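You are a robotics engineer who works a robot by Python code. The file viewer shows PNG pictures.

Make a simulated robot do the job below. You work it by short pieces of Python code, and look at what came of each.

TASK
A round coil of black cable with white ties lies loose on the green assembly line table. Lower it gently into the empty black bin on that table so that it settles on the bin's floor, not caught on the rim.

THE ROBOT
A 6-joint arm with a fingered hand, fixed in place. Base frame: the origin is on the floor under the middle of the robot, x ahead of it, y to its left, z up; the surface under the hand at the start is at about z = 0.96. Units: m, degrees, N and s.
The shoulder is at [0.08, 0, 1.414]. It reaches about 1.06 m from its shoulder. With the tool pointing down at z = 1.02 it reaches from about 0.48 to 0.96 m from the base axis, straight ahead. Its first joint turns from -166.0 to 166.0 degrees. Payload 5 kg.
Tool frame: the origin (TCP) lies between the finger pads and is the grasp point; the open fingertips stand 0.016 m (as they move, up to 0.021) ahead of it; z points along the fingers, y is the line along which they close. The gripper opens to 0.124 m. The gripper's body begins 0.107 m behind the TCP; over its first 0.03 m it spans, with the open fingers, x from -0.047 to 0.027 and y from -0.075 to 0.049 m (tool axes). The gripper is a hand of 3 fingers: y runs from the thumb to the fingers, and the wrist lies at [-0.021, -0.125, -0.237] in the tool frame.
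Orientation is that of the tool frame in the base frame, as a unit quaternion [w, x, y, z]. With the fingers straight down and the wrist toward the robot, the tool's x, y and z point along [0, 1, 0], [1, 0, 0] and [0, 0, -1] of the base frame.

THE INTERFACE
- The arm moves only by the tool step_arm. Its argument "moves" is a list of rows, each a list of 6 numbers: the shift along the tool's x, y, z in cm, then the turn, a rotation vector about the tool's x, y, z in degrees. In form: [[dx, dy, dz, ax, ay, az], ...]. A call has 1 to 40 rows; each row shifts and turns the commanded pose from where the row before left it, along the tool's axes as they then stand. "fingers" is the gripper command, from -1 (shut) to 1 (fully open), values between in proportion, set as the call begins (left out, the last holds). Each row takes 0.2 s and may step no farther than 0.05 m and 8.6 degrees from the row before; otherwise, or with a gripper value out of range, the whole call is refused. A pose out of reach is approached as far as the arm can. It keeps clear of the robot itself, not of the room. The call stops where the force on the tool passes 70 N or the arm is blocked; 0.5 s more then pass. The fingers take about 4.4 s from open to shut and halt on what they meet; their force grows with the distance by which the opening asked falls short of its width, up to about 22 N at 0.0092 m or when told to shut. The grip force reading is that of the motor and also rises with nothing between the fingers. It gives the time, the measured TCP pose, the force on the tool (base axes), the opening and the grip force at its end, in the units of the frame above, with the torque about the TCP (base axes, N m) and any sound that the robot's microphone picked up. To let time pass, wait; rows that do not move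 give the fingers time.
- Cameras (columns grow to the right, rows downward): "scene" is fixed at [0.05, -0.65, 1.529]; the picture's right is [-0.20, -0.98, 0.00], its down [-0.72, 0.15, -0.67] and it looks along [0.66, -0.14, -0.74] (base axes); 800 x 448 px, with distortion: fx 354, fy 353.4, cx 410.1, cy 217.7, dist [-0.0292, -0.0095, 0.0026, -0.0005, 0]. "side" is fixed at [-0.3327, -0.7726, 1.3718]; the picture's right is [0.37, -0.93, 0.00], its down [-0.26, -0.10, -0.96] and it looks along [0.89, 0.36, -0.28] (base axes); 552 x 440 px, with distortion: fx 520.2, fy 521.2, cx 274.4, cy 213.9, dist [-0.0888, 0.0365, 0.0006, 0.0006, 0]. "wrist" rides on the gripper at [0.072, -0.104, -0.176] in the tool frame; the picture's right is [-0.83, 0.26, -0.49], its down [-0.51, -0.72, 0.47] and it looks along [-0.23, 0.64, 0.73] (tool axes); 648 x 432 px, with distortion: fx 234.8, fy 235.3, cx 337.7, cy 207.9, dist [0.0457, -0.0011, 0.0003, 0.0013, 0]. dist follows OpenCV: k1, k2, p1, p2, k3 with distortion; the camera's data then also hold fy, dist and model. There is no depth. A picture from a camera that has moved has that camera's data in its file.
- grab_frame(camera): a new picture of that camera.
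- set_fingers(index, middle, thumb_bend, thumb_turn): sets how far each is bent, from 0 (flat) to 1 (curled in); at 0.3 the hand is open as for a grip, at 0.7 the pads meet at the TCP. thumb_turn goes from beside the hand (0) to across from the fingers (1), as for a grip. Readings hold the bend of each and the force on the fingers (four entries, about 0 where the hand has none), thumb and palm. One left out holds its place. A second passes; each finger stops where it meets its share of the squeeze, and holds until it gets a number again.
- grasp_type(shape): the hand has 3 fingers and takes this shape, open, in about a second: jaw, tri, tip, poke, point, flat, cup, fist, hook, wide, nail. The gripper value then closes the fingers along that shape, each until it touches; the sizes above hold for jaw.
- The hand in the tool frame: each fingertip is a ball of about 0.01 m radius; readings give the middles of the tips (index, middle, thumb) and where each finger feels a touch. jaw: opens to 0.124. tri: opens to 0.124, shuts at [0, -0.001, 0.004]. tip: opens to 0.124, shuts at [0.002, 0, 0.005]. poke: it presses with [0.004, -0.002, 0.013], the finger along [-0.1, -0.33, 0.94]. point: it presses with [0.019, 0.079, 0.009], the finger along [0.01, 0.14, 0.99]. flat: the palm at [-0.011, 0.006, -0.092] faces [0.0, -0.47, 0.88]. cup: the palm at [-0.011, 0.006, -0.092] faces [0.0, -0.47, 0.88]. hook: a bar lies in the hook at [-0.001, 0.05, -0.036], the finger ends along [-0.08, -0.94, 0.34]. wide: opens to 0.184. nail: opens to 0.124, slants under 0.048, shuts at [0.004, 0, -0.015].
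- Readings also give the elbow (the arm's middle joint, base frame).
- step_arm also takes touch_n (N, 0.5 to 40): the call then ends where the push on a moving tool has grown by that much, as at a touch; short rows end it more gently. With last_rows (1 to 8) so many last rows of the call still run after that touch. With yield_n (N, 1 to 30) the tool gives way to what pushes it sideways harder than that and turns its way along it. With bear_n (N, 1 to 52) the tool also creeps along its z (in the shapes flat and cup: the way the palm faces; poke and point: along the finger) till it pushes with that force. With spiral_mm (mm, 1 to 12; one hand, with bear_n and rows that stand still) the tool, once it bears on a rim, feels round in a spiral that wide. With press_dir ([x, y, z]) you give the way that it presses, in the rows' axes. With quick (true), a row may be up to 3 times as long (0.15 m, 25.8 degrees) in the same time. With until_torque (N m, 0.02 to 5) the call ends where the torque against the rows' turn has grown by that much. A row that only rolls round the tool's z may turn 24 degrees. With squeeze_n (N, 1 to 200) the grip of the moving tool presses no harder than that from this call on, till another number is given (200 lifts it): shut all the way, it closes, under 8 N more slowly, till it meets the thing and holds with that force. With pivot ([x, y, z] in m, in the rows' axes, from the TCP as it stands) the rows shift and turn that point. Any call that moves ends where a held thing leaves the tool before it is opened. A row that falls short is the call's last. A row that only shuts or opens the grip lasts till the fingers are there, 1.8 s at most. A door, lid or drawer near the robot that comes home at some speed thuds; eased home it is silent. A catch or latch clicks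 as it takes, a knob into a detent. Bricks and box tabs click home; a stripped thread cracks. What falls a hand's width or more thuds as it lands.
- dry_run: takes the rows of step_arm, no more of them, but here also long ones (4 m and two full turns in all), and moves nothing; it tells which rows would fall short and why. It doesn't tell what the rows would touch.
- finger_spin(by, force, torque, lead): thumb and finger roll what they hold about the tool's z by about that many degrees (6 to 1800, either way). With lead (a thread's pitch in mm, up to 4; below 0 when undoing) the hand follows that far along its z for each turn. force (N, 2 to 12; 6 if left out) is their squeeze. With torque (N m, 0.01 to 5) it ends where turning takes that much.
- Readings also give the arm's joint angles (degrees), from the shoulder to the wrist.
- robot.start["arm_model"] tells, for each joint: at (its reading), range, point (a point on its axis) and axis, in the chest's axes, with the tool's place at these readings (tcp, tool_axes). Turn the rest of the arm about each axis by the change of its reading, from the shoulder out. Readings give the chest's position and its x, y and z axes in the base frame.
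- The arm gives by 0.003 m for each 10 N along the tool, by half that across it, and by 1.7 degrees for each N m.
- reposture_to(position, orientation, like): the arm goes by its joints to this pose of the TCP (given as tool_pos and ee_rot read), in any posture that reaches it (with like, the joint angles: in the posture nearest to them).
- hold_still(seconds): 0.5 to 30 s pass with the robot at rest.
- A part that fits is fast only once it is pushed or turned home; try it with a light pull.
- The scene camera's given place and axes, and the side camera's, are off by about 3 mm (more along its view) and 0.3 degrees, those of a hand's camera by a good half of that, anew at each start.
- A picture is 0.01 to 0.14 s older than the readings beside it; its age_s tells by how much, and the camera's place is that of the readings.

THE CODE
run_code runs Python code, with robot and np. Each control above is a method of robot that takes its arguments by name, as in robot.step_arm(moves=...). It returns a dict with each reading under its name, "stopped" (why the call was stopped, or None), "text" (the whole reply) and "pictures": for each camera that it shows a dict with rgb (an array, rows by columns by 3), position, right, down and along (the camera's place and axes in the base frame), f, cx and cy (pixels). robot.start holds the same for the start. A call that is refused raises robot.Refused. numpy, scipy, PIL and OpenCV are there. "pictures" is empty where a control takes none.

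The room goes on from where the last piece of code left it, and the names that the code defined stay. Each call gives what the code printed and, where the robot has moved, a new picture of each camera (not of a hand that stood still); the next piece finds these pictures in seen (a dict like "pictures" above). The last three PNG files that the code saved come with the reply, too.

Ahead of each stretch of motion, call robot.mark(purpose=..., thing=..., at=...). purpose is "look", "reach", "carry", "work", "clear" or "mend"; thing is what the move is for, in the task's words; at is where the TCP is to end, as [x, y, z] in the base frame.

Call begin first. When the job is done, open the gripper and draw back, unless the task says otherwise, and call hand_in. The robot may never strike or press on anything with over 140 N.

Request:
begin()

```text
The code runs in /workdir/runs/start0.
time: 0.0
tool_pos: [0.5886, -0.4563, 1.2172]
ee_rot: [0.0, 0.707, 0.707, 0.001]
ft_force: [0.0, 0.5, -0.8]
torque: [-0.02, -0.01, -0.03]
opening: 0.1236
finger_force: 0.0
shape: jaw
bend: [0.3, 0.3, 0.3, 0.97]
finger forces: [0.0, 0.0, 0.1, 0.1, 0.0, 0.0]
fingertips: [[0.0096, 0.0711, 0.0042], [-0.0156, 0.0717, 0.0054], [-0.0007, -0.0726, 0.0015]]
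joint angles: [51.3, 52.4, 0.0, 89.2, 30.7, -113.1, -31.8]
elbow: [0.3022, -0.2761, 1.193]
chest position: [0.0004, -0.001, 1.4133]
chest axes: [[1.0, 0.0, 0.0], [0.0, 1.0, 0.0001], [0.0, -0.0001, 1.0]]
at 0 s; pictures: scene, wrist, side
```

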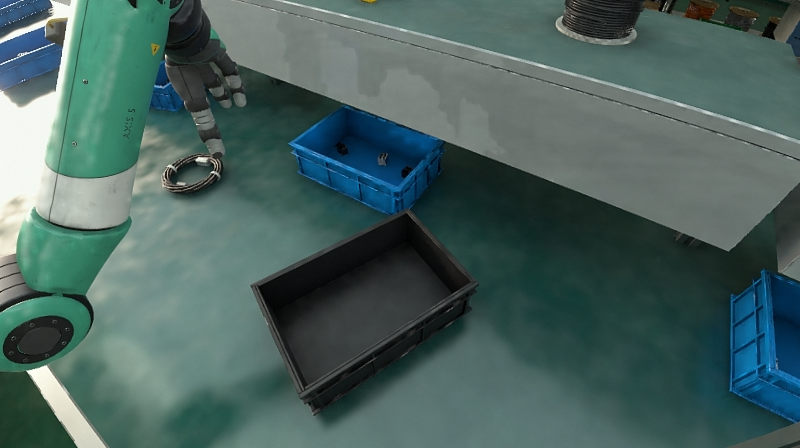

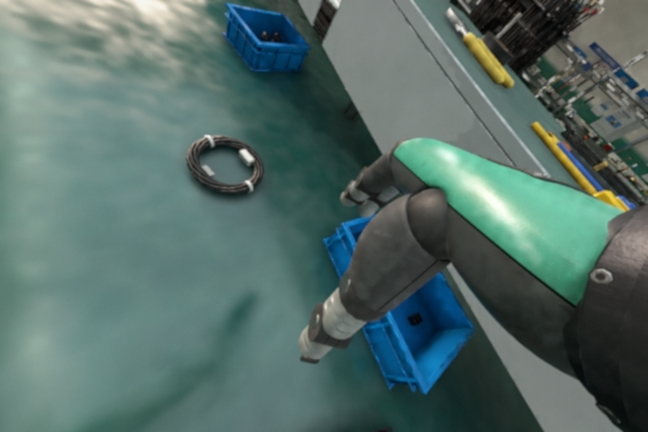

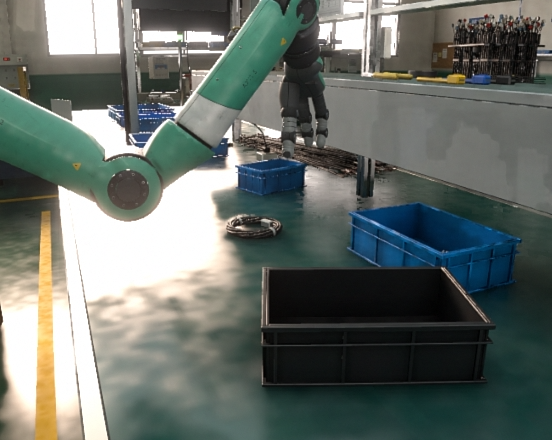

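```python
import cv2, json
from PIL import Image
S=robot.start
print({k:v for k,v in S.items() if k not in('pictures','text')})
P=S['pictures']
for k,p in P.items():
    print(k,{a:b for a,b in p.items() if a!='rgb'})
def crop(p,x0,y0,x1,y1,s,name):
    im=Image.fromarray(np.asarray(p['rgb']).astype(np.uint8)).crop((x0,y0,x1,y1)).resize(((x1-x0)*s,(y1-y0)*s),Image.BICUBIC); im.save(name)
crop(P['scene'],150,135,240,205,10,'a.png')
crop(P['wrist'],175,120,275,210,9,'b.png')
crop(P['side'],215,200,295,250,11,'c.png')
```

```text
{'stopped': None, 'time': 0.0, 'tool_pos': [0.5886, -0.4563, 1.2172], 'ee_rot': [0.0, 0.707, 0.707, 0.001], 'ft_force': [0.0, 0.5, -0.8], 'torque': [-0.02, -0.01, -0.03], 'opening': 0.1236, 'finger_force': 0.0, 'shape': 'jaw', 'bend': [0.3, 0.3, 0.3, 0.97], 'finger forces': [0.0, 0.0, 0.1, 0.1, 0.0, 0.0], 'fingertips': [[0.0096, 0.0711, 0.0042], [-0.0156, 0.0717, 0.0054], [-0.0007, -0.0726, 0.0015]], 'joint angles': [51.3, 52.4, 0.0, 89.2, 30.7, -113.1, -31.8], 'elbow': [0.3022, -0.2761, 1.193], 'chest position': [0.0004, -0.001, 1.4133], 'chest axes': [[1.0, 0.0, 0.0], [0.0, 1.0, 0.0001], [0.0, -0.0001, 1.0]], 'arm_model': {'at': [51.32, 52.42, 0.0, 89.18, 30.71, -113.09, -31.81], 'range': [[-164.0, 164.0], [-66.0, 124.0], [0.0, 0.0], [2.0, 147.0], [-164.0, 164.0], [-115.0, 55.0], [-172.0, 172.0]], 'point': [[0.08, 0.0001, 0.1069], [0.08, 0.0001, 0.0002], [0.1416, -0.0769, -0.0757], [0.3006, -0.2755, -0.2215], [0.3658, -0.3569, -0.1538], [0.4629, -0.4782, 0.0423], [0.505, -0.4782, -0.0136]], 'axis': [[0.0, -0.0001, -1.0], [-0.7806, -0.625, 0.0], [0.0, 0.0, 0.0], [-0.7806, -0.625, 0.0], [0.3882, -0.4848, 0.7837], [-0.421, -0.8498, -0.3172], [0.6019, -0.0001, -0.7986]], 'slides': [False, False, False, False, False, False, False], 'tcp': [0.5877, -0.4569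, -0.1951], 'tool_axes': [[0.0, 1.0, -0.0001], [1.0, 0.0, 0.0001], [0.0001, -0.0001, -1.0]]}}
scene {'position': array([ 0.05 , -0.65 ,  1.529]), 'right': array([-0.2025, -0.9793,  0.    ]), 'down': array([-0.724 ,  0.1497, -0.6734]), 'along': array([ 0.6595, -0.1364, -0.7393]), 'f': 354.0, 'cx': 410.1, 'cy': 217.7, 'fy': 353.4, 'dist': array([-0.0292, -0.0095,  0.0026, -0.0005,  0.    ]), 'model': 'radial', 'age_s': 0.067}
wrist {'position': array([ 0.4839, -0.3851,  1.3955]), 'right': array([ 0.262 , -0.8295,  0.4932]), 'down': array([-0.7215, -0.5079, -0.4707]), 'along': array([ 0.641 , -0.2324, -0.7315]), 'f': 234.8, 'cx': 337.7, 'cy': 207.9, 'fy': 235.3, 'dist': array([ 0.0457, -0.0011,  0.0003,  0.0013,  0.    ]), 'model': 'radial', 'age_s': 0.051}
side {'position': array([-0.3327, -0.7726,  1.3718]), 'right': array([ 0.3719, -0.9283,  0.    ]), 'down': array([-0.2603, -0.1043, -0.9599]), 'along': array([ 0.891 ,  0.357 , -0.2804]), 'f': 520.2, 'cx': 274.4, 'cy': 213.9, 'fy': 521.2, 'dist': array([-0.0888,  0.0365,  0.0006,  0.0006,  0.    ]), 'model': 'radial', 'age_s': 0.083}
at 0 s; pictures: a.png, b.png, c.png
```

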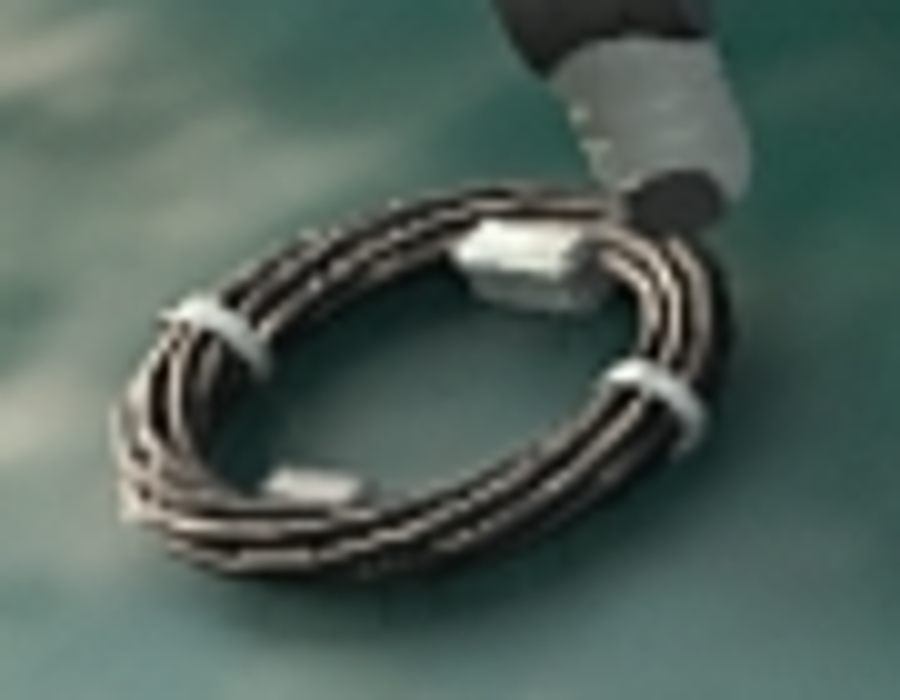

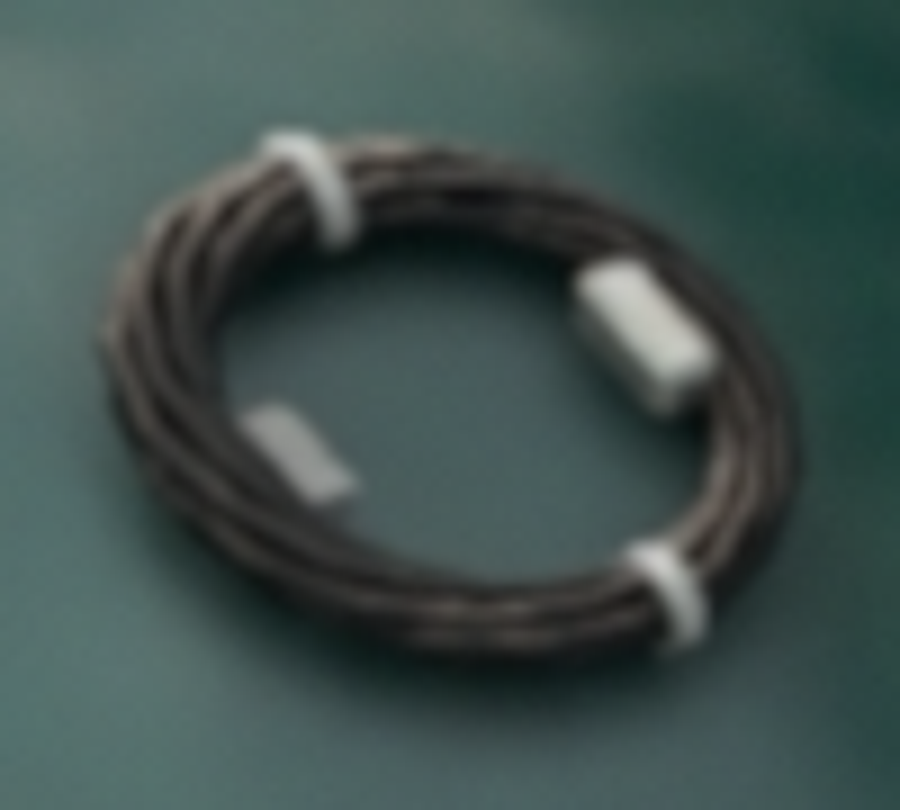

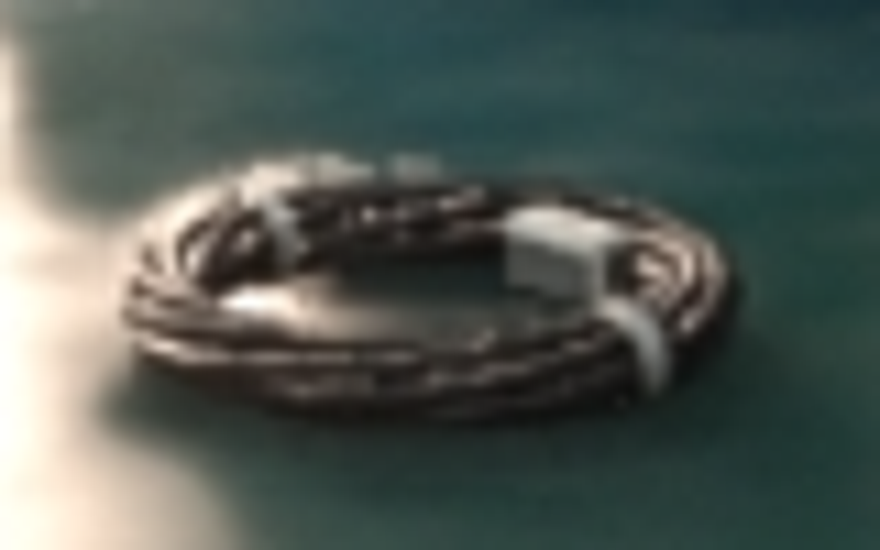

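```python
def K(p): return np.array([[p['f'],0,p['cx']],[0,p['fy'],p['cy']],[0,0,1.]])
def Rc(p): return np.array([p['right'],p['down'],p['along']])
def ray(p,u,v):
    n=cv2.undistortPoints(np.array([[[u,v]]],float),K(p),np.array(p['dist'],float))[0,0]
    d=Rc(p).T@np.array([n[0],n[1],1]); return np.array(p['position']),d/np.linalg.norm(d)
def onz(p,u,v,z):
    o,d=ray(p,u,v); return o+d*(z-o[2])/d[2]
def proj(p,X):
    X=np.atleast_2d(X).astype(float); Xc=(X-np.array(p['position']))@Rc(p).T
    return cv2.projectPoints(Xc,np.zeros(3),np.zeros(3),K(p),np.array(p['dist'],float))[0][:,0]
def tri(obs):
    A=np.zeros((3,3));b=np.zeros(3)
    for p,u,v in obs:
        o,d=ray(p,u,v);M=np.eye(3)-np.outer(d,d);A+=M;b+=M@o
    X=np.linalg.solve(A,b)
    return X.round(4),[ (proj(p,X)[0]-[u,v]).round(1).tolist() for p,u,v in obs]
sc,wr,sd=P['scene'],P['wrist'],P['side']
A=lambda x,y:(sc,150+x/10-.5,135+y/10-.5)
B=lambda x,y:(wr,175+x/9-.5,120+y/9-.5)
C=lambda x,y:(sd,215+x/11-.5,200+y/11-.5)
print('tie far',tri([A(210,312),B(310,160),C(275,200)]))
print('tie near',tri([A(655,377),B(668,570),C(632,318)]))
print('plug top',tri([A(522,243),B(648,315),C(560,222)]))
print('plug2 top',tri([A(315,483),B(298,450),C(258,302)]))
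crop(sc,235,195,495,430,4,'a.png')
crop(sd,245,250,510,400,4,'b.png')
```

```text
tie far (array([ 0.8227, -0.212 ,  0.9872]), [[-0.0, -0.2], [0.4, 0.2], [-0.4, 0.1]])
tie near (array([ 0.7766, -0.3224,  0.9847]), [[-0.8, -0.3], [0.3, 0.3], [0.2, 0.4]])
plug top (array([ 0.8348, -0.2826,  0.9866]), [[-0.4, -0.2], [-0.9, -0.1], [0.9, 0.0]])
plug2 top (array([ 0.7531, -0.2484,  0.986 ]), [[-1.5, -0.5], [-2.2, 0.0], [2.3, 0.6]])
at 0 s; pictures: a.png, b.png
```

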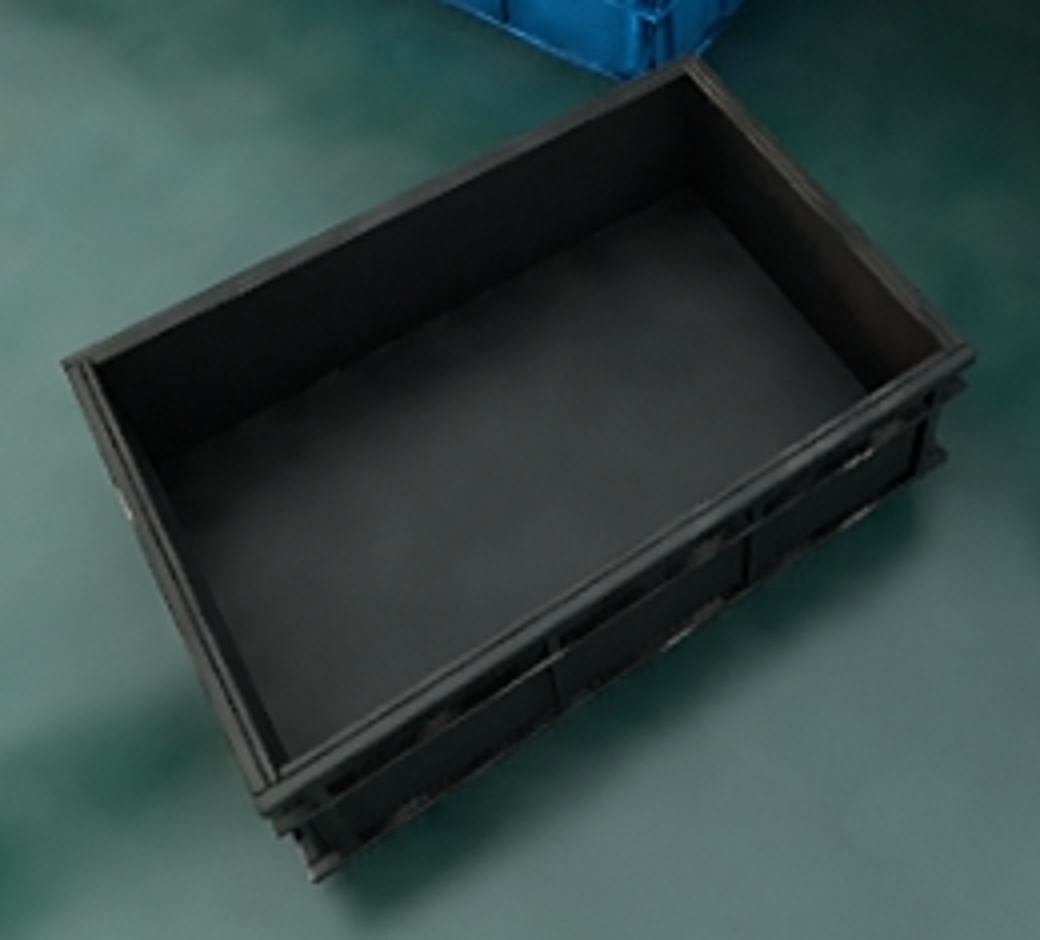

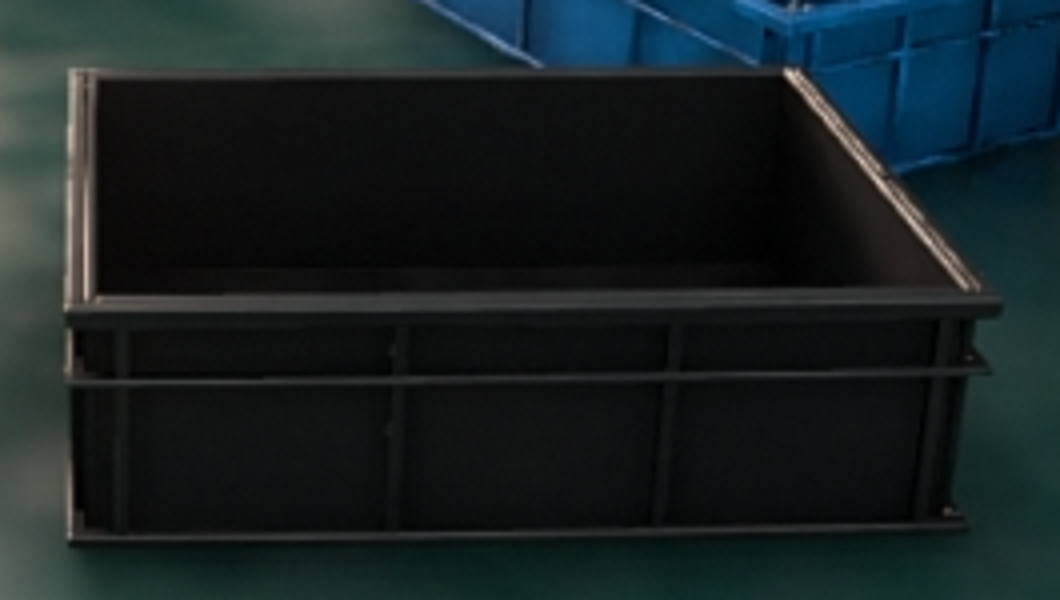

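```python
A2=lambda x,y:(sc,235+x/4-.5,195+y/4-.5)
C2=lambda x,y:(sd,245+x/4-.5,250+y/4-.5)
cs=[]
for a,c in [((63,362),(69,69)),((697,55),(802,67)),((976,352),(1002,298)),((256,803),(66,308))]:
    r=tri([A2(*a),C2(*c)]);print(r);cs.append(r[0])
cs=np.array(cs);print(cs.mean(0),[np.linalg.norm(cs[i]-cs[i-1]) for i in range(4)])
print('bottom',tri([A2(315,882),C2(68,545)]),tri([A2(947,460),C2(968,528)]))
print('floor far corner',tri([A2(688,188),C2(782,262)]))
# torus fit from silhouettes
from scipy.optimize import least_squares
outer=[A(112,430),A(160,345),A(300,235),A(500,185),A(735,320),A(640,480),A(500,560),A(330,590),A(180,560),
 B(103,340),B(160,210),B(400,138),B(600,195),B(760,330),B(803,460),B(760,590),B(520,668),B(300,610),B(160,480),
 C(125,310),C(742,290),C(450,422),C(520,175),C(250,405),C(620,405)]
inner=[B(215,350),B(260,275),B(420,225),B(540,262),B(700,440),B(660,525),B(520,580),B(400,555)]
th=np.linspace(0,2*np.pi,720)
def dist(q,ob):
    o,d=ray(*ob);pts=np.c_[q[0]+q[3]*np.cos(th),q[1]+q[3]*np.sin(th),np.full_like(th,q[2])]-o
    return np.linalg.norm(np.cross(pts,d),axis=1).min()-q[4]
r=least_squares(lambda q:[dist(q,o) for o in outer+inner],[0.8,-0.267,0.973,0.06,0.012],x_scale=0.01)
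print(r.x.round(4),(r.fun*1000).round(1))
```

```text
(array([ 0.3844, -0.4647,  1.0552]), [[-0.9, 0.3], [0.8, 0.1]])
(array([ 0.497 , -0.7398,  1.0546]), [[-0.0, 0.0], [0.0, -0.0]])
(array([ 0.3193, -0.8154,  1.0528]), [[0.3, -0.2], [-0.5, 0.1]])
(array([ 0.2078, -0.5386,  1.0518]), [[-0.6, 0.3], [0.6, 0.1]])
[ 0.352125 -0.639625  1.0536  ] [np.float64(0.19146887475514132), np.float64(0.29725263665777635), np.float64(0.19312143847848692), np.float64(0.29841496276158813)]
bottom (array([ 0.2047, -0.5397,  0.9665]), [[-0.4, 0.2], [0.4, 0.1]]) (array([ 0.3181, -0.8149,  0.9678]), [[0.5, -0.3], [-0.8, 0.2]])
floor far corner (array([ 0.4885, -0.7367,  0.9694]), [[1.7, -0.9], [-2.3, 0.4]])
[ 0.7965 -0.2664  0.9783  0.0595  0.0104] [ 1.6 -0.3  0.3 -0.9 -0.2  0.4  1.3  0.8  1.9 -1.2 -0.1 -0.2 -1.   0.
  1.1  3.  -0.7 -2.  -3.7  1.1 -1.  -1.   0.7 -0.2  0.2 -0.4  0.1 -1.5
  0.8  1.2  1.4 -1.3 -0.4]
at 0 s; pictures: none, as the robot has not moved
```

```python
from scipy.spatial.transform import Rotation as Rot, Slerp
def plane(p,a,b):
    o,d1=ray(p,*a);_,d2=ray(p,*b);n=np.cross(d1,d2);n/=np.linalg.norm(n);return n,n@o
def line(pl1,pl2,near):
    d=np.cross(pl1[0],pl2[0]);d/=np.linalg.norm(d)
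    X=np.linalg.solve(np.array([pl1[0],pl2[0],d]),[pl1[1],pl2[1],d@near]);return X.round(3),d.round(3)
coil=np.array([0.7965,-0.2664,0.977])
print('panel lower edge',line(plane(sc,(240,65),(728,250)),plane(wr,(323,45),(545,432)),coil))
print('panel lower edge',line(plane(sd,(390,163),(550,213)),plane(wr,(323,45),(545,432)),coil))
def Rdown(yaw):
    a=np.radians(yaw);y=np.array([np.cos(a),np.sin(a),0]);z=np.array([0,0,-1.]);return np.c_[np.cross(y,z),y,z]
def q2R(q): return Rot.from_quat([q[1],q[2],q[3],q[0]]).as_matrix()
def rows_from(p0,R0,poses):
    rows=[]
    for p,R in poses:
        rows.append([*(R0.T@(p-p0)*100),*np.degrees(Rot.from_matrix(R0.T@R).as_rotvec())]);p0,R0=p,R
    return [[float(v) for v in r] for r in rows]
p0=np.array(S['tool_pos']);R0=q2R(S['ee_rot'])
way=[(np.array([.7965,-.2664,1.07]),Rdown(-22)),(np.array([.7965,-.2664,.975]),Rdown(-22)),(np.array([.78,-.28,1.12]),Rdown(-22)),(np.array([.55,-.47,1.13]),Rdown(-45)),(np.array([.352,-.64,1.11]),Rdown(-67.7)),(np.array([.352,-.64,.98]),Rdown(-67.7))]
print(robot.dry_run(moves=rows_from(p0,R0,way))['text'])
# blue bin corners
for a,c in [((289,144),(350,212)),((344,106),(421,203)),((396,192),(443,254)),((443,141),(521,239))]:
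    print(tri([(sc,*a),(sd,*c)]))
# bin inner corners
for a in [(97,366),(686,76),(946,350),(290,760)]: print(onz(*A2(*a),1.054).round(4))
```

```text
panel lower edge (array([ 0.933, -0.404,  1.177]), array([-0.709, -0.705, -0.001]))
panel lower edge (array([ 0.938, -0.408,  1.173]), array([0.698, 0.716, 0.011]))
every row is in reach
fingertips at the last pose, as now bent (base frame): [[0.386, -0.703, 0.978], [0.363, -0.714, 0.977], [0.324, -0.574, 0.98]]
(array([ 0.7496, -0.5171,  1.0548]), [[0.5, -0.2], [-0.6, 0.0]])
(array([ 0.8942, -0.6527,  1.0524]), [[0.9, -0.5], [-1.1, 0.3]])
(array([ 0.5452, -0.7284,  1.0563]), [[2.0, -1.0], [-2.5, 0.5]])
(array([ 0.6947, -0.8631,  1.0522]), [[1.3, -0.8], [-1.7, 0.7]])
[ 0.3811 -0.4788  1.054 ]
[ 0.4855 -0.7324  1.054 ]
[ 0.3216 -0.8031  1.054 ]
[ 0.2183 -0.5505  1.054 ]
at 0 s; pictures: scene, wrist, side
```

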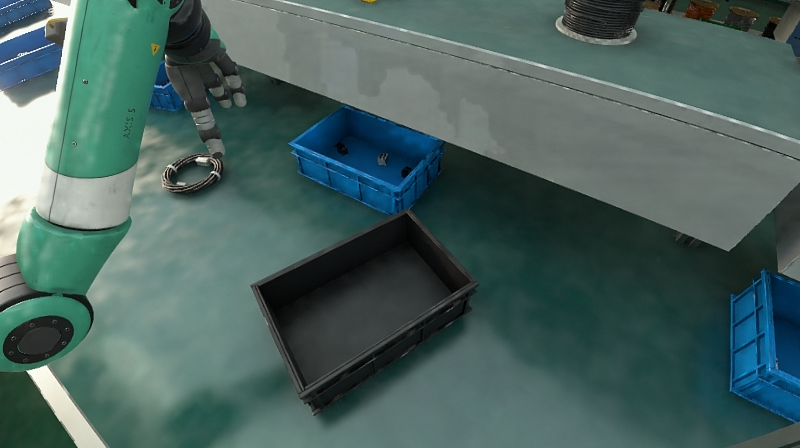

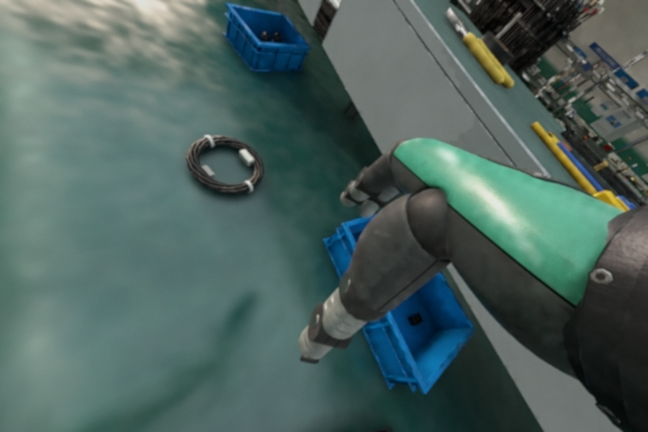

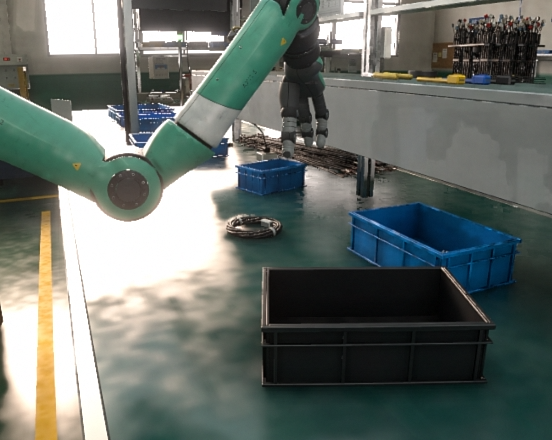

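```python
def show(r):
    for k in ['stopped','time','tool_pos','ee_rot','ft_force','torque','opening','finger_force','bend','finger forces','fingertips','joint angles','elbow']:
        print(k,r.get(k))
    print({k:v for k,v in r.items() if k not in S and k not in('pictures','text')})
def bez(ctrl,t):
    c=[np.array(x,float) for x in ctrl]
    while len(c)>1: c=[a*(1-t)+b*t for a,b in zip(c[:-1],c[1:])]
    return c[0]
def path(ctrl,Ra,Rb,n):
    ts=np.linspace(0,1,400);pts=np.array([bez(ctrl,t) for t in ts]);s=np.r_[0,np.cumsum(np.linalg.norm(np.diff(pts,axis=0),axis=1))];s/=s[-1]
    sl=Slerp([0,1],Rot.from_matrix([Ra,Rb]));out=[]
    for i in range(1,n+1):
        u=i/n;u=u*u*(3-2*u)
        out.append((bez(ctrl,np.interp(u,s,ts)),sl(u).as_matrix()))
    return out
Rg=Rdown(-22)
pre=np.array([.7965,-.2664,1.035])+Rg[:,0]*0.002
robot.mark(purpose='reach',thing='coil of black cable',at=[float(pre[0]),float(pre[1]),0.978])
r=robot.grasp_type(shape='wide');show(r);tips_wide=np.array(r['fingertips'])
r=robot.step_arm(moves=rows_from(p0,R0,path([p0,[pre[0],pre[1],1.17],pre],R0,Rg,13)),fingers=0.82);show(r)
pc,Rcmd=pre,Rg
```

```text
stopped None
time 0.9
tool_pos [0.5886, -0.4563, 1.2173]
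ee_rot [0.0, 0.707, 0.707, 0.001]
ft_force [-0.2, 0.2, 0.4]
torque [-0.01, -0.04, -0.02]
opening 0.182
finger_force 0.0
bend [0.15, 0.17, 0.0, 1.0]
finger forces [0.0, 0.0, 0.0, 0.0, 0.0, 0.0]
fingertips [[0.0084, 0.0995, -0.0183], [-0.0161, 0.1004, -0.0176], [0.0005, -0.1015, -0.0177]]
joint angles [51.3, 52.4, 0.0, 89.2, 30.7, -113.1, -31.8]
elbow [0.3022, -0.2761, 1.193]
{}
stopped None
time 3.9
tool_pos [0.7956, -0.2659, 1.035]
ee_rot [-0.001, 0.829, 0.559, -0.002]
ft_force [-0.2, 0.2, -0.6]
torque [0.01, 0.02, -0.01]
opening 0.1673
finger_force 0.0
bend [0.2, 0.2, 0.0, 1.0]
finger forces [0.1, 0.0, 0.1, 0.0, 0.0, 0.0]
fingertips [[0.01, 0.0934, -0.0106], [-0.0152, 0.093, -0.0101], [0.0, -0.0951, -0.0104]]
joint angles [21.9, 40.7, 0.0, 79.1, -0.1, -83.1, 0.0]
elbow [0.3591, -0.1101, 1.1245]
{"joints allow a turn about the tool's z of": [90.0, -80.0]}
at 4 s; pictures: scene, wrist, side
```

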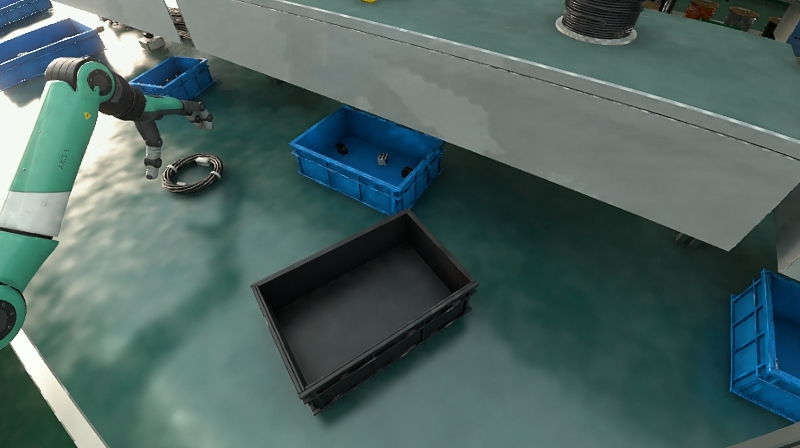

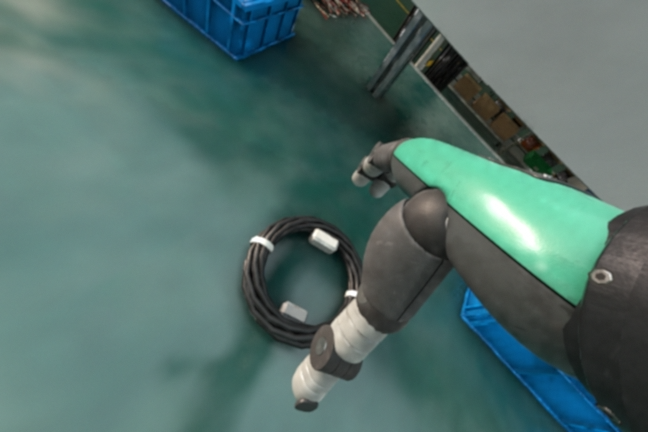

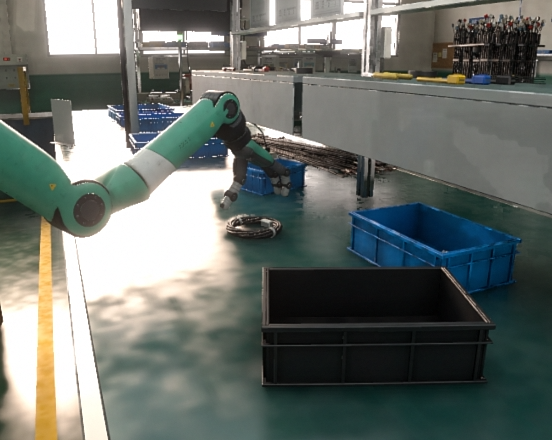

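```python
P1=dict(seen);w1=P1['wrist']
def ov(p,box,s,name,sets):
    x0,y0,x1,y1=box
    im=np.array(Image.fromarray(np.asarray(p['rgb']).astype(np.uint8)).crop(box).resize(((x1-x0)*s,(y1-y0)*s),Image.BICUBIC))
    for pts,col in sets:
        for u,v in proj(p,pts): cv2.circle(im,(int((u+.5-x0)*s),int((v+.5-y0)*s)),2,col,-1)
    Image.fromarray(im).save(name)
t=np.linspace(0,2*np.pi,36);ring=np.c_[.7965+.0595*np.cos(t),-.2664+.0595*np.sin(t),np.full(36,.978)]
tipsW=np.array(r['tool_pos'])+np.array(r['fingertips'])@q2R(r['ee_rot']).T
ov(w1,(225,200,385,360),6,'a.png',[(ring,(255,0,0))])
ov(P1['side'],(210,160,305,250),10,'b.png',[(ring,(255,0,0)),(tipsW,(255,255,0))])
ov(P1['scene'],(130,90,240,205),8,'c.png',[(ring,(255,0,0)),(tipsW,(255,255,0))])
```

```text
at 4 s; pictures: a.png, b.png, c.png
```

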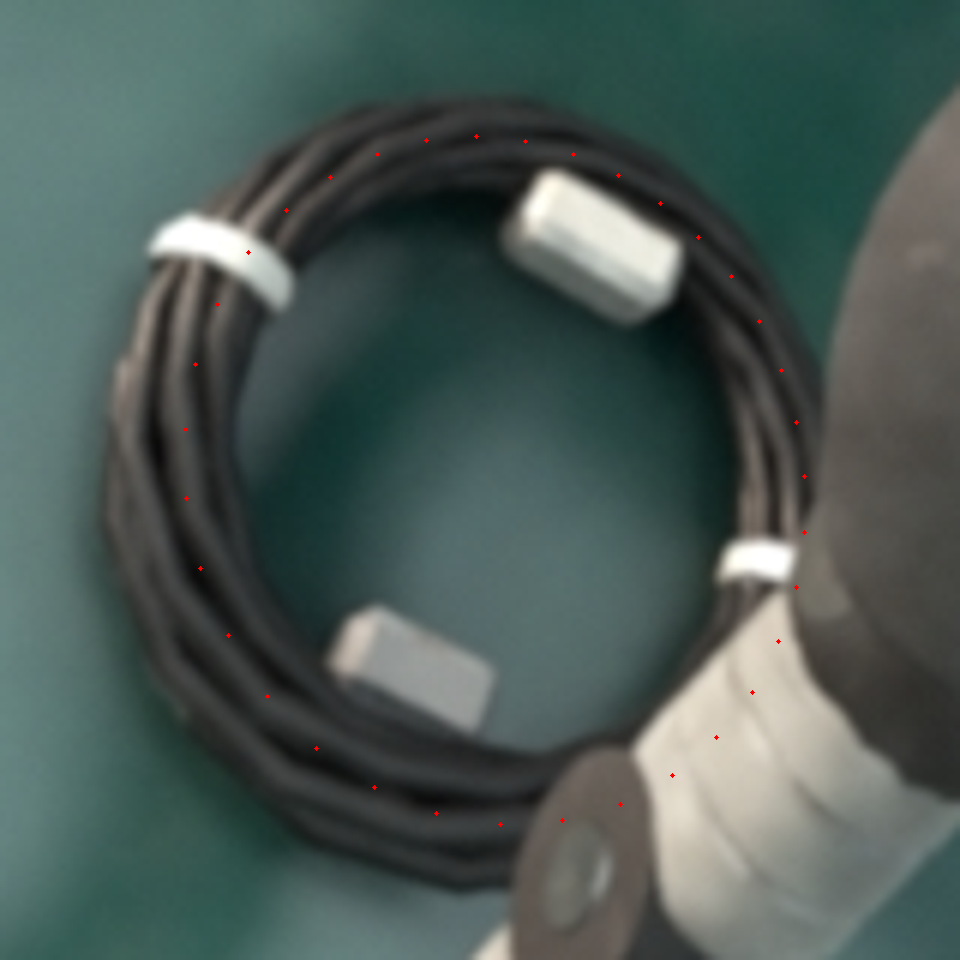

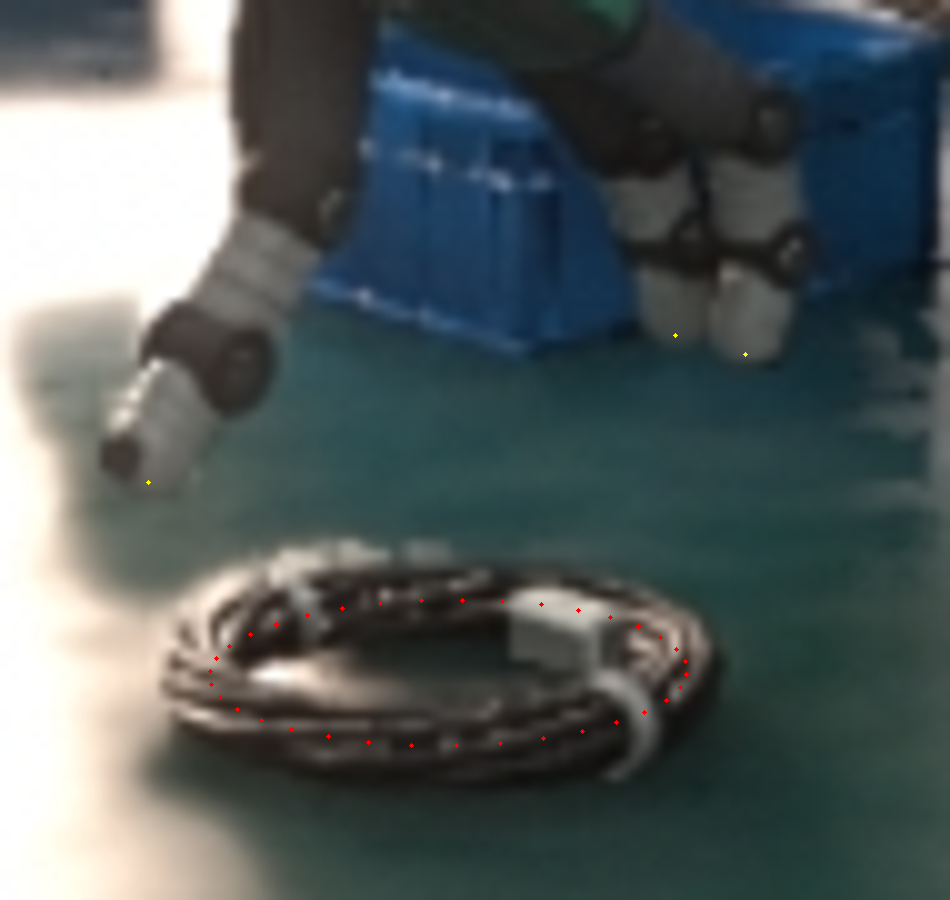

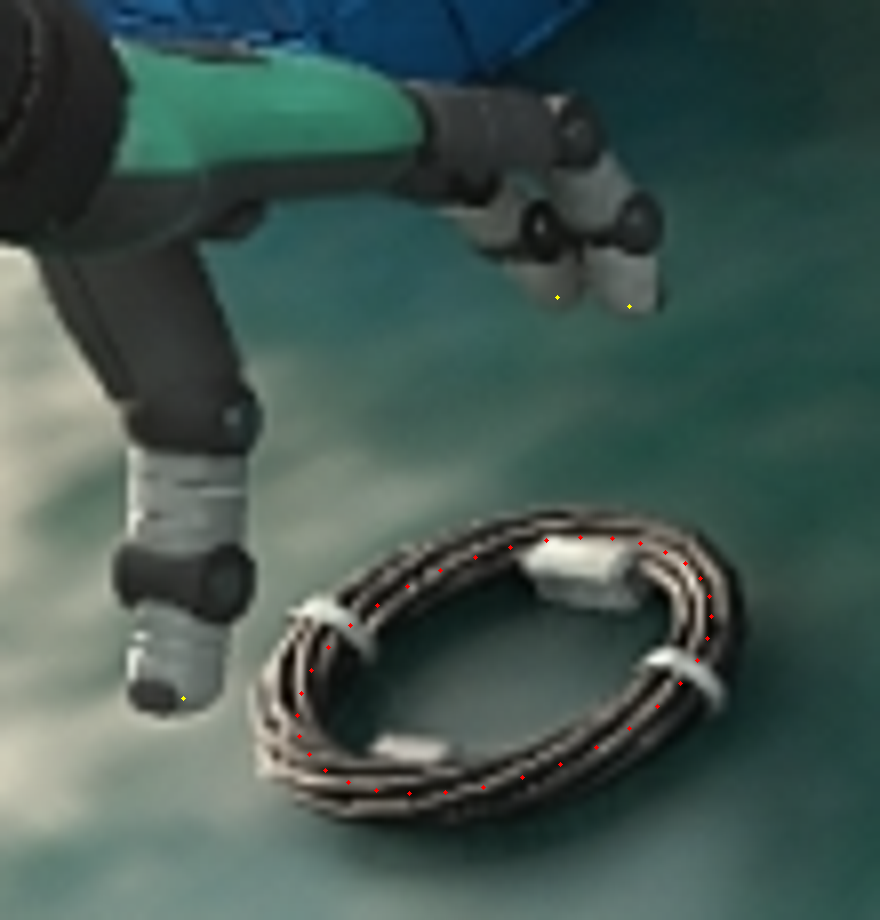

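```python
D=lambda x,y:(w1,225+x/6-.5,200+y/6-.5)
o1=[D(105,500),D(120,360),D(220,190),D(350,113),D(480,97),D(620,145),D(740,240),D(815,380),D(460,888),D(310,840),D(180,715),D(125,600)]
i1=[D(238,430),D(262,330),D(350,228),D(450,192),D(715,350),D(738,480),D(700,640),D(620,730),D(520,752),D(290,620),D(250,530)]
for name,obs in [('wrist only',[o for o in outer+inner if o[0] is wr]+o1+i1),('all',outer+inner+o1+i1)]:
    f=least_squares(lambda q:[dist(q,o) for o in obs],[0.8,-0.267,0.973,0.06,0.012],x_scale=0.01)
    print(name,f.x.round(4),(f.fun*1000).round(1))
print(tri([B(310,160),D(215,240)]),tri([B(648,315),D(603,225)]),tri([B(668,570),D(770,558)]))
tips0=np.array(S['tool_pos'])+np.array(S['fingertips'])@R0.T
ov(sd,(265,60,345,170),8,'a.png',[(tips0,(255,255,0))])
ov(w1,(270,130,460,425),3,'b.png',[(tipsW,(255,255,0))])
ov(sc,(160,40,260,170),7,'c.png',[(tips0,(255,255,0))])
# thumb and finger joints in the tool's y-z plane
def intool(p,u,v,pos,R,x=0):
    o,d=ray(p,u,v);o=R.T@(o-pos);d=R.T@d;return (o+d*(x-o[0])/d[0]).round(4)
pn,Rn=np.array(r['tool_pos']),q2R(r['ee_rot'])
for x,y in [(295,200),(208,355),(152,452)]: print('thumb',intool(P1['side'],210+x/10-.5,160+y/10-.5,pn,Rn))
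for x,y in [(750,120),(765,245),(748,325)]: print('mid',intool(P1['side'],210+x/10-.5,160+y/10-.5,pn,Rn,-.015))
```

```text
wrist only [ 0.7975 -0.2655  0.9754  0.0593  0.0097] [-0.5  1.1  1.5  0.9  2.   2.9  4.3 -0.2 -1.7 -3.4  0.3  0.3 -1.8  0.4
  0.8  1.7 -0.4  0.7  0.7  0.6 -0.  -1.1 -1.5 -3.  -1.9 -1.7 -0.2  0.1
  0.3  0.5 -0.5 -0.1  0.8  0.8 -0.8  1.1  0.4 -1.4 -0.8 -0.7 -0.5]
all [ 0.7969 -0.2653  0.977   0.0593  0.01  ] [ 2.   0.6  1.5  0.6  0.9  0.6  1.1  0.5  1.6 -1.3  0.1  0.5  0.1  1.5
  2.8  4.5 -0.  -1.7 -3.8  0.9  0.6 -1.5  2.3 -0.9 -0.   0.6  0.8 -1.3
  0.7  0.4  0.9 -1.1  0.2  0.5  0.4 -0.2 -1.3 -1.9 -3.5 -2.7 -2.6 -1.
 -0.5 -0.2  0.1 -0.9 -0.5  0.4  0.5 -0.5  1.5  1.  -0.9 -0.4 -0.8 -0.8]
(array([ 0.826 , -0.2083,  0.9815]), [[-0.7, 0.2], [0.9, -1.1]]) (array([ 0.8401, -0.2823,  0.9807]), [[-0.3, 0.2], [0.4, -0.6]]) (array([ 0.7808, -0.3193,  0.9756]), [[-1.1, 0.6], [1.1, -1.8]])
thumb [ 0.     -0.0477 -0.0701]
thumb [ 0.     -0.076  -0.0375]
thumb [-0.     -0.094  -0.0175]
mid [-0.015   0.0944 -0.0709]
mid [-0.015   0.1003 -0.0375]
mid [-0.015   0.0941 -0.0176]
at 4 s; pictures: a.png, b.png, c.png
```

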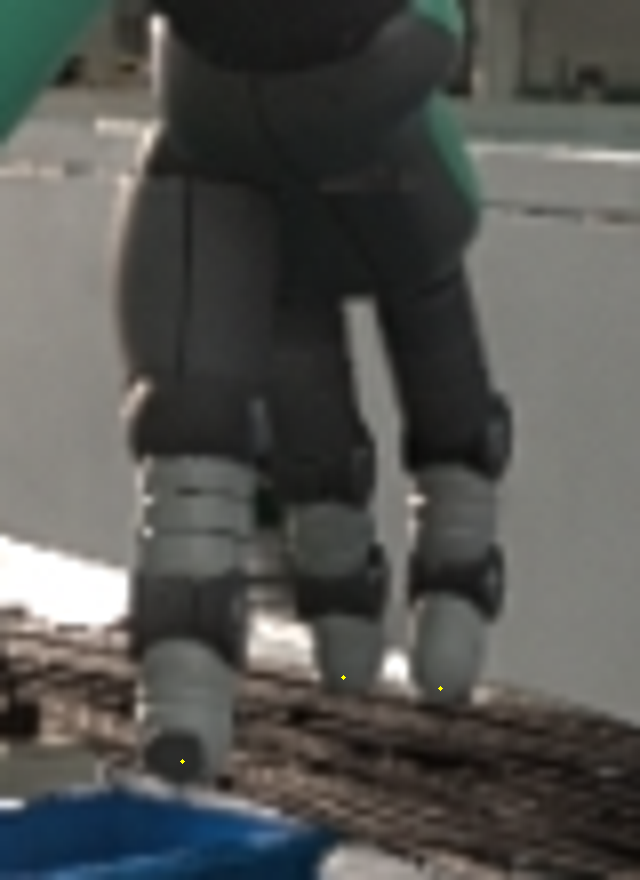

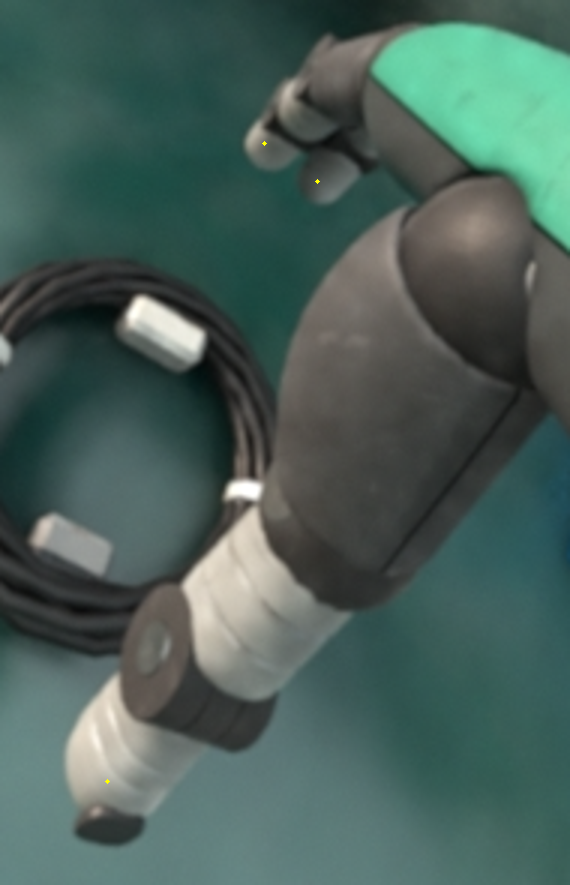

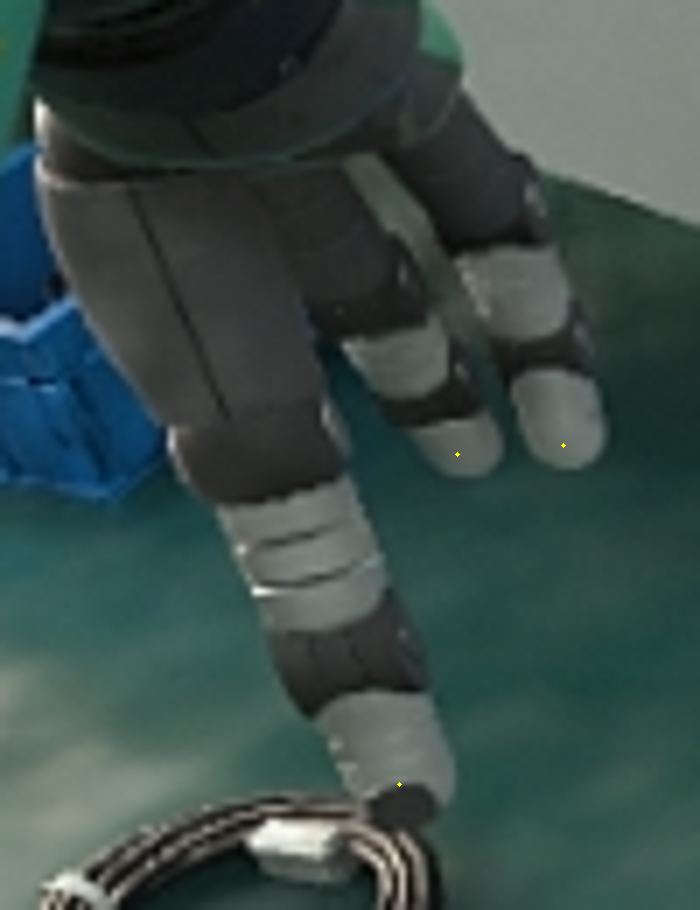

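```python
for z in (0.971,0.975):
    f=least_squares(lambda q:[dist([q[0],q[1],z,q[2],q[3]],o) for o in o1+i1],[0.8,-0.267,0.06,0.012],x_scale=0.01)
    print(z,f.x.round(4),(f.fun*1000).round(1))
    c=f.x[:2]
    for n,ob,dz in [('plug end top',D(683,250),.01),('plug end top in',D(660,285),.01),('plug end low',D(628,324),-.004),('tie in',D(722,570),0),('inner',D(715,350),0),('inner',D(735,430),0),('outer',D(815,380),0),('outer',D(780,300),0)]:
        X=onz(*ob,z+dz)[:2];d=X-c;print('  ',n,X.round(4),np.linalg.norm(d).round(4),np.degrees(np.arctan2(d[1],d[0])).round(0))
Rg2=Rdown(-68)
g=np.array([.798,-.265,0])+Rg2[:,1]*0.059
way=[(g+[0,0,1.01],Rg2),(g+[0,0,.98],Rg2),(g+[-.03,0,1.15],Rg2),(g+[-.05,-.02,1.22],Rg2),(np.array([.6,-.5,1.22]),Rg2),(np.array([.37,-.68,1.22]),Rg2),(np.array([.37,-.68,.985]),Rg2)]
print(robot.dry_run(moves=rows_from(pc,Rcmd,way))['text'])
```

```text
0.971 [ 0.7979 -0.2667  0.06    0.0095] [ 0.6  0.7  0.7  0.1 -0.  -1.3 -0.2 -0.2 -0.4 -0.2 -0.1  0.2  0.2  0.3
  0.5  0.  -1.8  0.4  0.4 -0.9  0.1  0.4  0.4]
   plug end top [ 0.8365 -0.2997] 0.0508 -41.0
   plug end top in [ 0.8282 -0.2938] 0.0407 -42.0
   plug end low [ 0.8249 -0.2938] 0.0383 -45.0
   tie in [ 0.7772 -0.3094] 0.0475 -116.0
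   inner [ 0.8201 -0.3118] 0.0503 -64.0
   inner [ 0.804 -0.315] 0.0487 -83.0
   outer [ 0.8163 -0.3363] 0.072 -75.0
   outer [ 0.8332 -0.3294] 0.072 -61.0
0.975 [ 0.7967 -0.2649  0.0589  0.0094] [ 0.6  0.7  0.7  0.1 -0.  -1.3 -0.2 -0.2 -0.4 -0.2 -0.1  0.2  0.2  0.3
  0.5  0.  -1.8  0.4  0.4 -0.9  0.1  0.4  0.4]
   plug end top [ 0.8346 -0.2973] 0.0498 -41.0
   plug end top in [ 0.8264 -0.2915] 0.0399 -42.0
   plug end low [ 0.8233 -0.2916] 0.0377 -45.0
   tie in [ 0.7763 -0.3069] 0.0467 -116.0
   inner [ 0.8186 -0.3093] 0.0495 -64.0
   inner [ 0.8027 -0.3124] 0.0479 -83.0
   outer [ 0.8148 -0.3333] 0.0708 -75.0
   outer [ 0.8314 -0.3266] 0.0708 -61.0
every row is in reach
fingertips at the last pose, as now bent (base frame): [[0.412, -0.764, 0.998], [0.39, -0.773, 0.997], [0.334, -0.593, 0.998]]
at 4 s; pictures: scene, wrist, side
```

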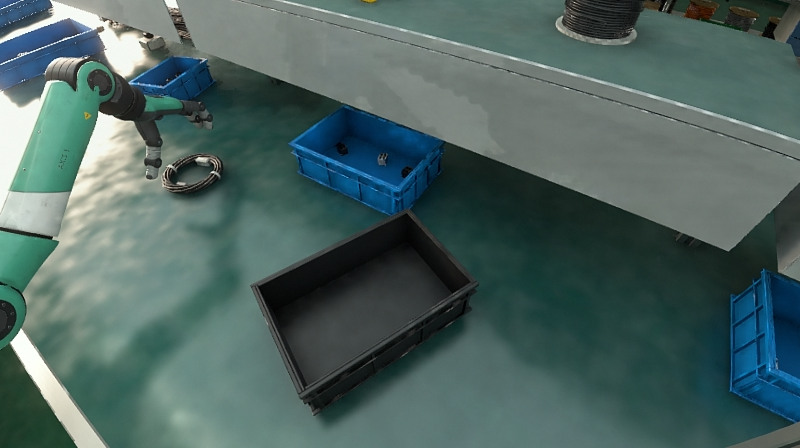

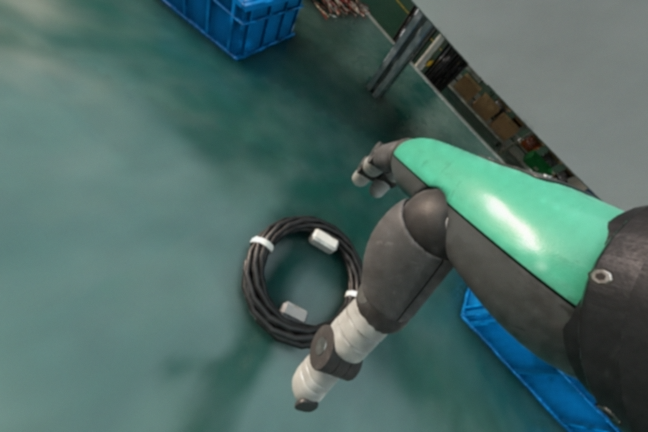

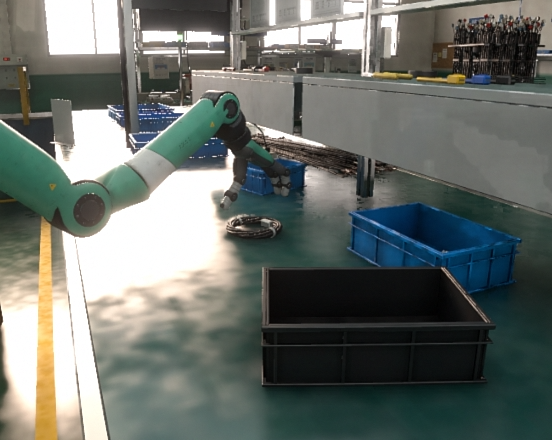

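```python
cc=np.array([.7976,-.266,0]);Rg2=Rdown(-75)
g=cc+Rg2[:,1]*0.060+Rg2[:,0]*0.001
robot.mark(purpose='reach',thing='coil of black cable',at=[float(g[0]),float(g[1]),0.981])
tgt=g+[0,0,1.012]
r=robot.step_arm(moves=rows_from(pc,Rcmd,path([pc,g+[0,0,1.033],tgt],Rcmd,Rg2,12)),fingers=-0.48);show(r)
pc,Rcmd=tgt,Rg2
```

```text
stopped None
time 6.8
tool_pos [0.8133, -0.3249, 1.0123]
ee_rot [0.001, 0.991, 0.131, -0.001]
ft_force [0.7, 0.0, -0.4]
torque [0.0, -0.01, -0.03]
opening 0.0476
finger_force 0.0
bend [0.55, 0.55, 0.55, 1.0]
finger forces [0.0, 0.1, 0.1, 0.0, 0.0, 0.0]
fingertips [[0.0082, 0.0327, 0.0052], [-0.0155, 0.033, 0.0051], [0.0004, -0.0331, 0.0025]]
joint angles [17.1, 51.1, 0.0, 55.3, -30.9, -85.5, 54.5]
elbow [0.4124, -0.1043, 1.1826]
{"joints allow a turn about the tool's z of": [20.0, -110.0]}
at 7 s; pictures: scene, wrist, side
```

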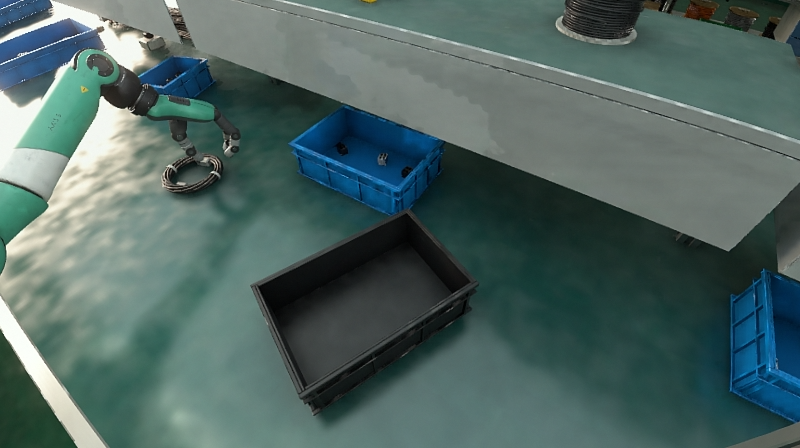

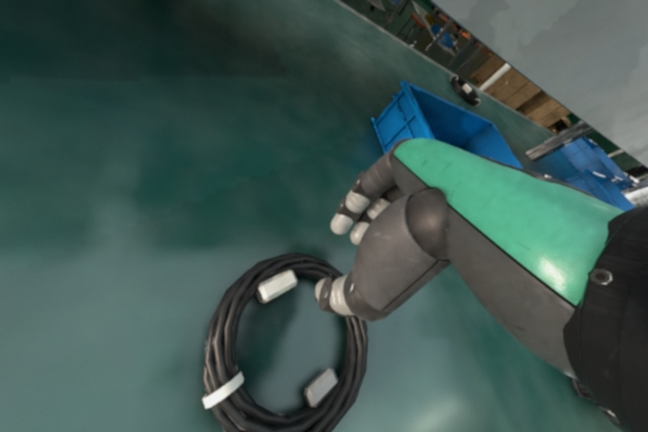

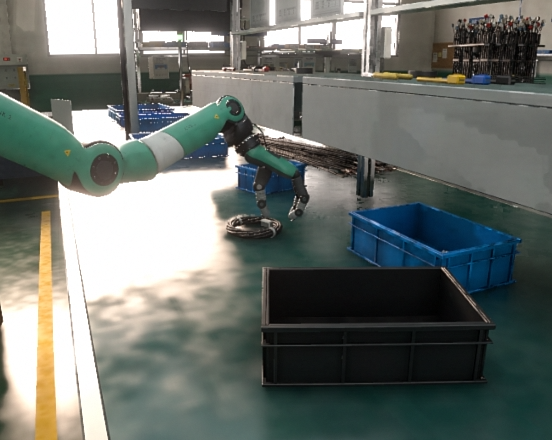

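```python
P2=dict(seen);w2=P2['wrist']
tipsW=np.array(r['tool_pos'])+np.array(r['fingertips'])@q2R(r['ee_rot']).T
ring=np.c_[cc[0]+.06*np.cos(t),cc[1]+.06*np.sin(t),np.full(36,.972)]
circ=np.vstack([np.c_[T[0]+.01*np.cos(t),T[1]+.01*np.sin(t),np.full(36,.972)] for T in tipsW])
ov(w2,(190,200,400,432),4,'a.png',[(ring,(255,0,0)),(circ,(255,255,0))])
print(onz(w2,465,92,.97))
```

```text
[ 0.74563061 -1.29239213  0.97      ]
at 7 s; pictures: a.png
```

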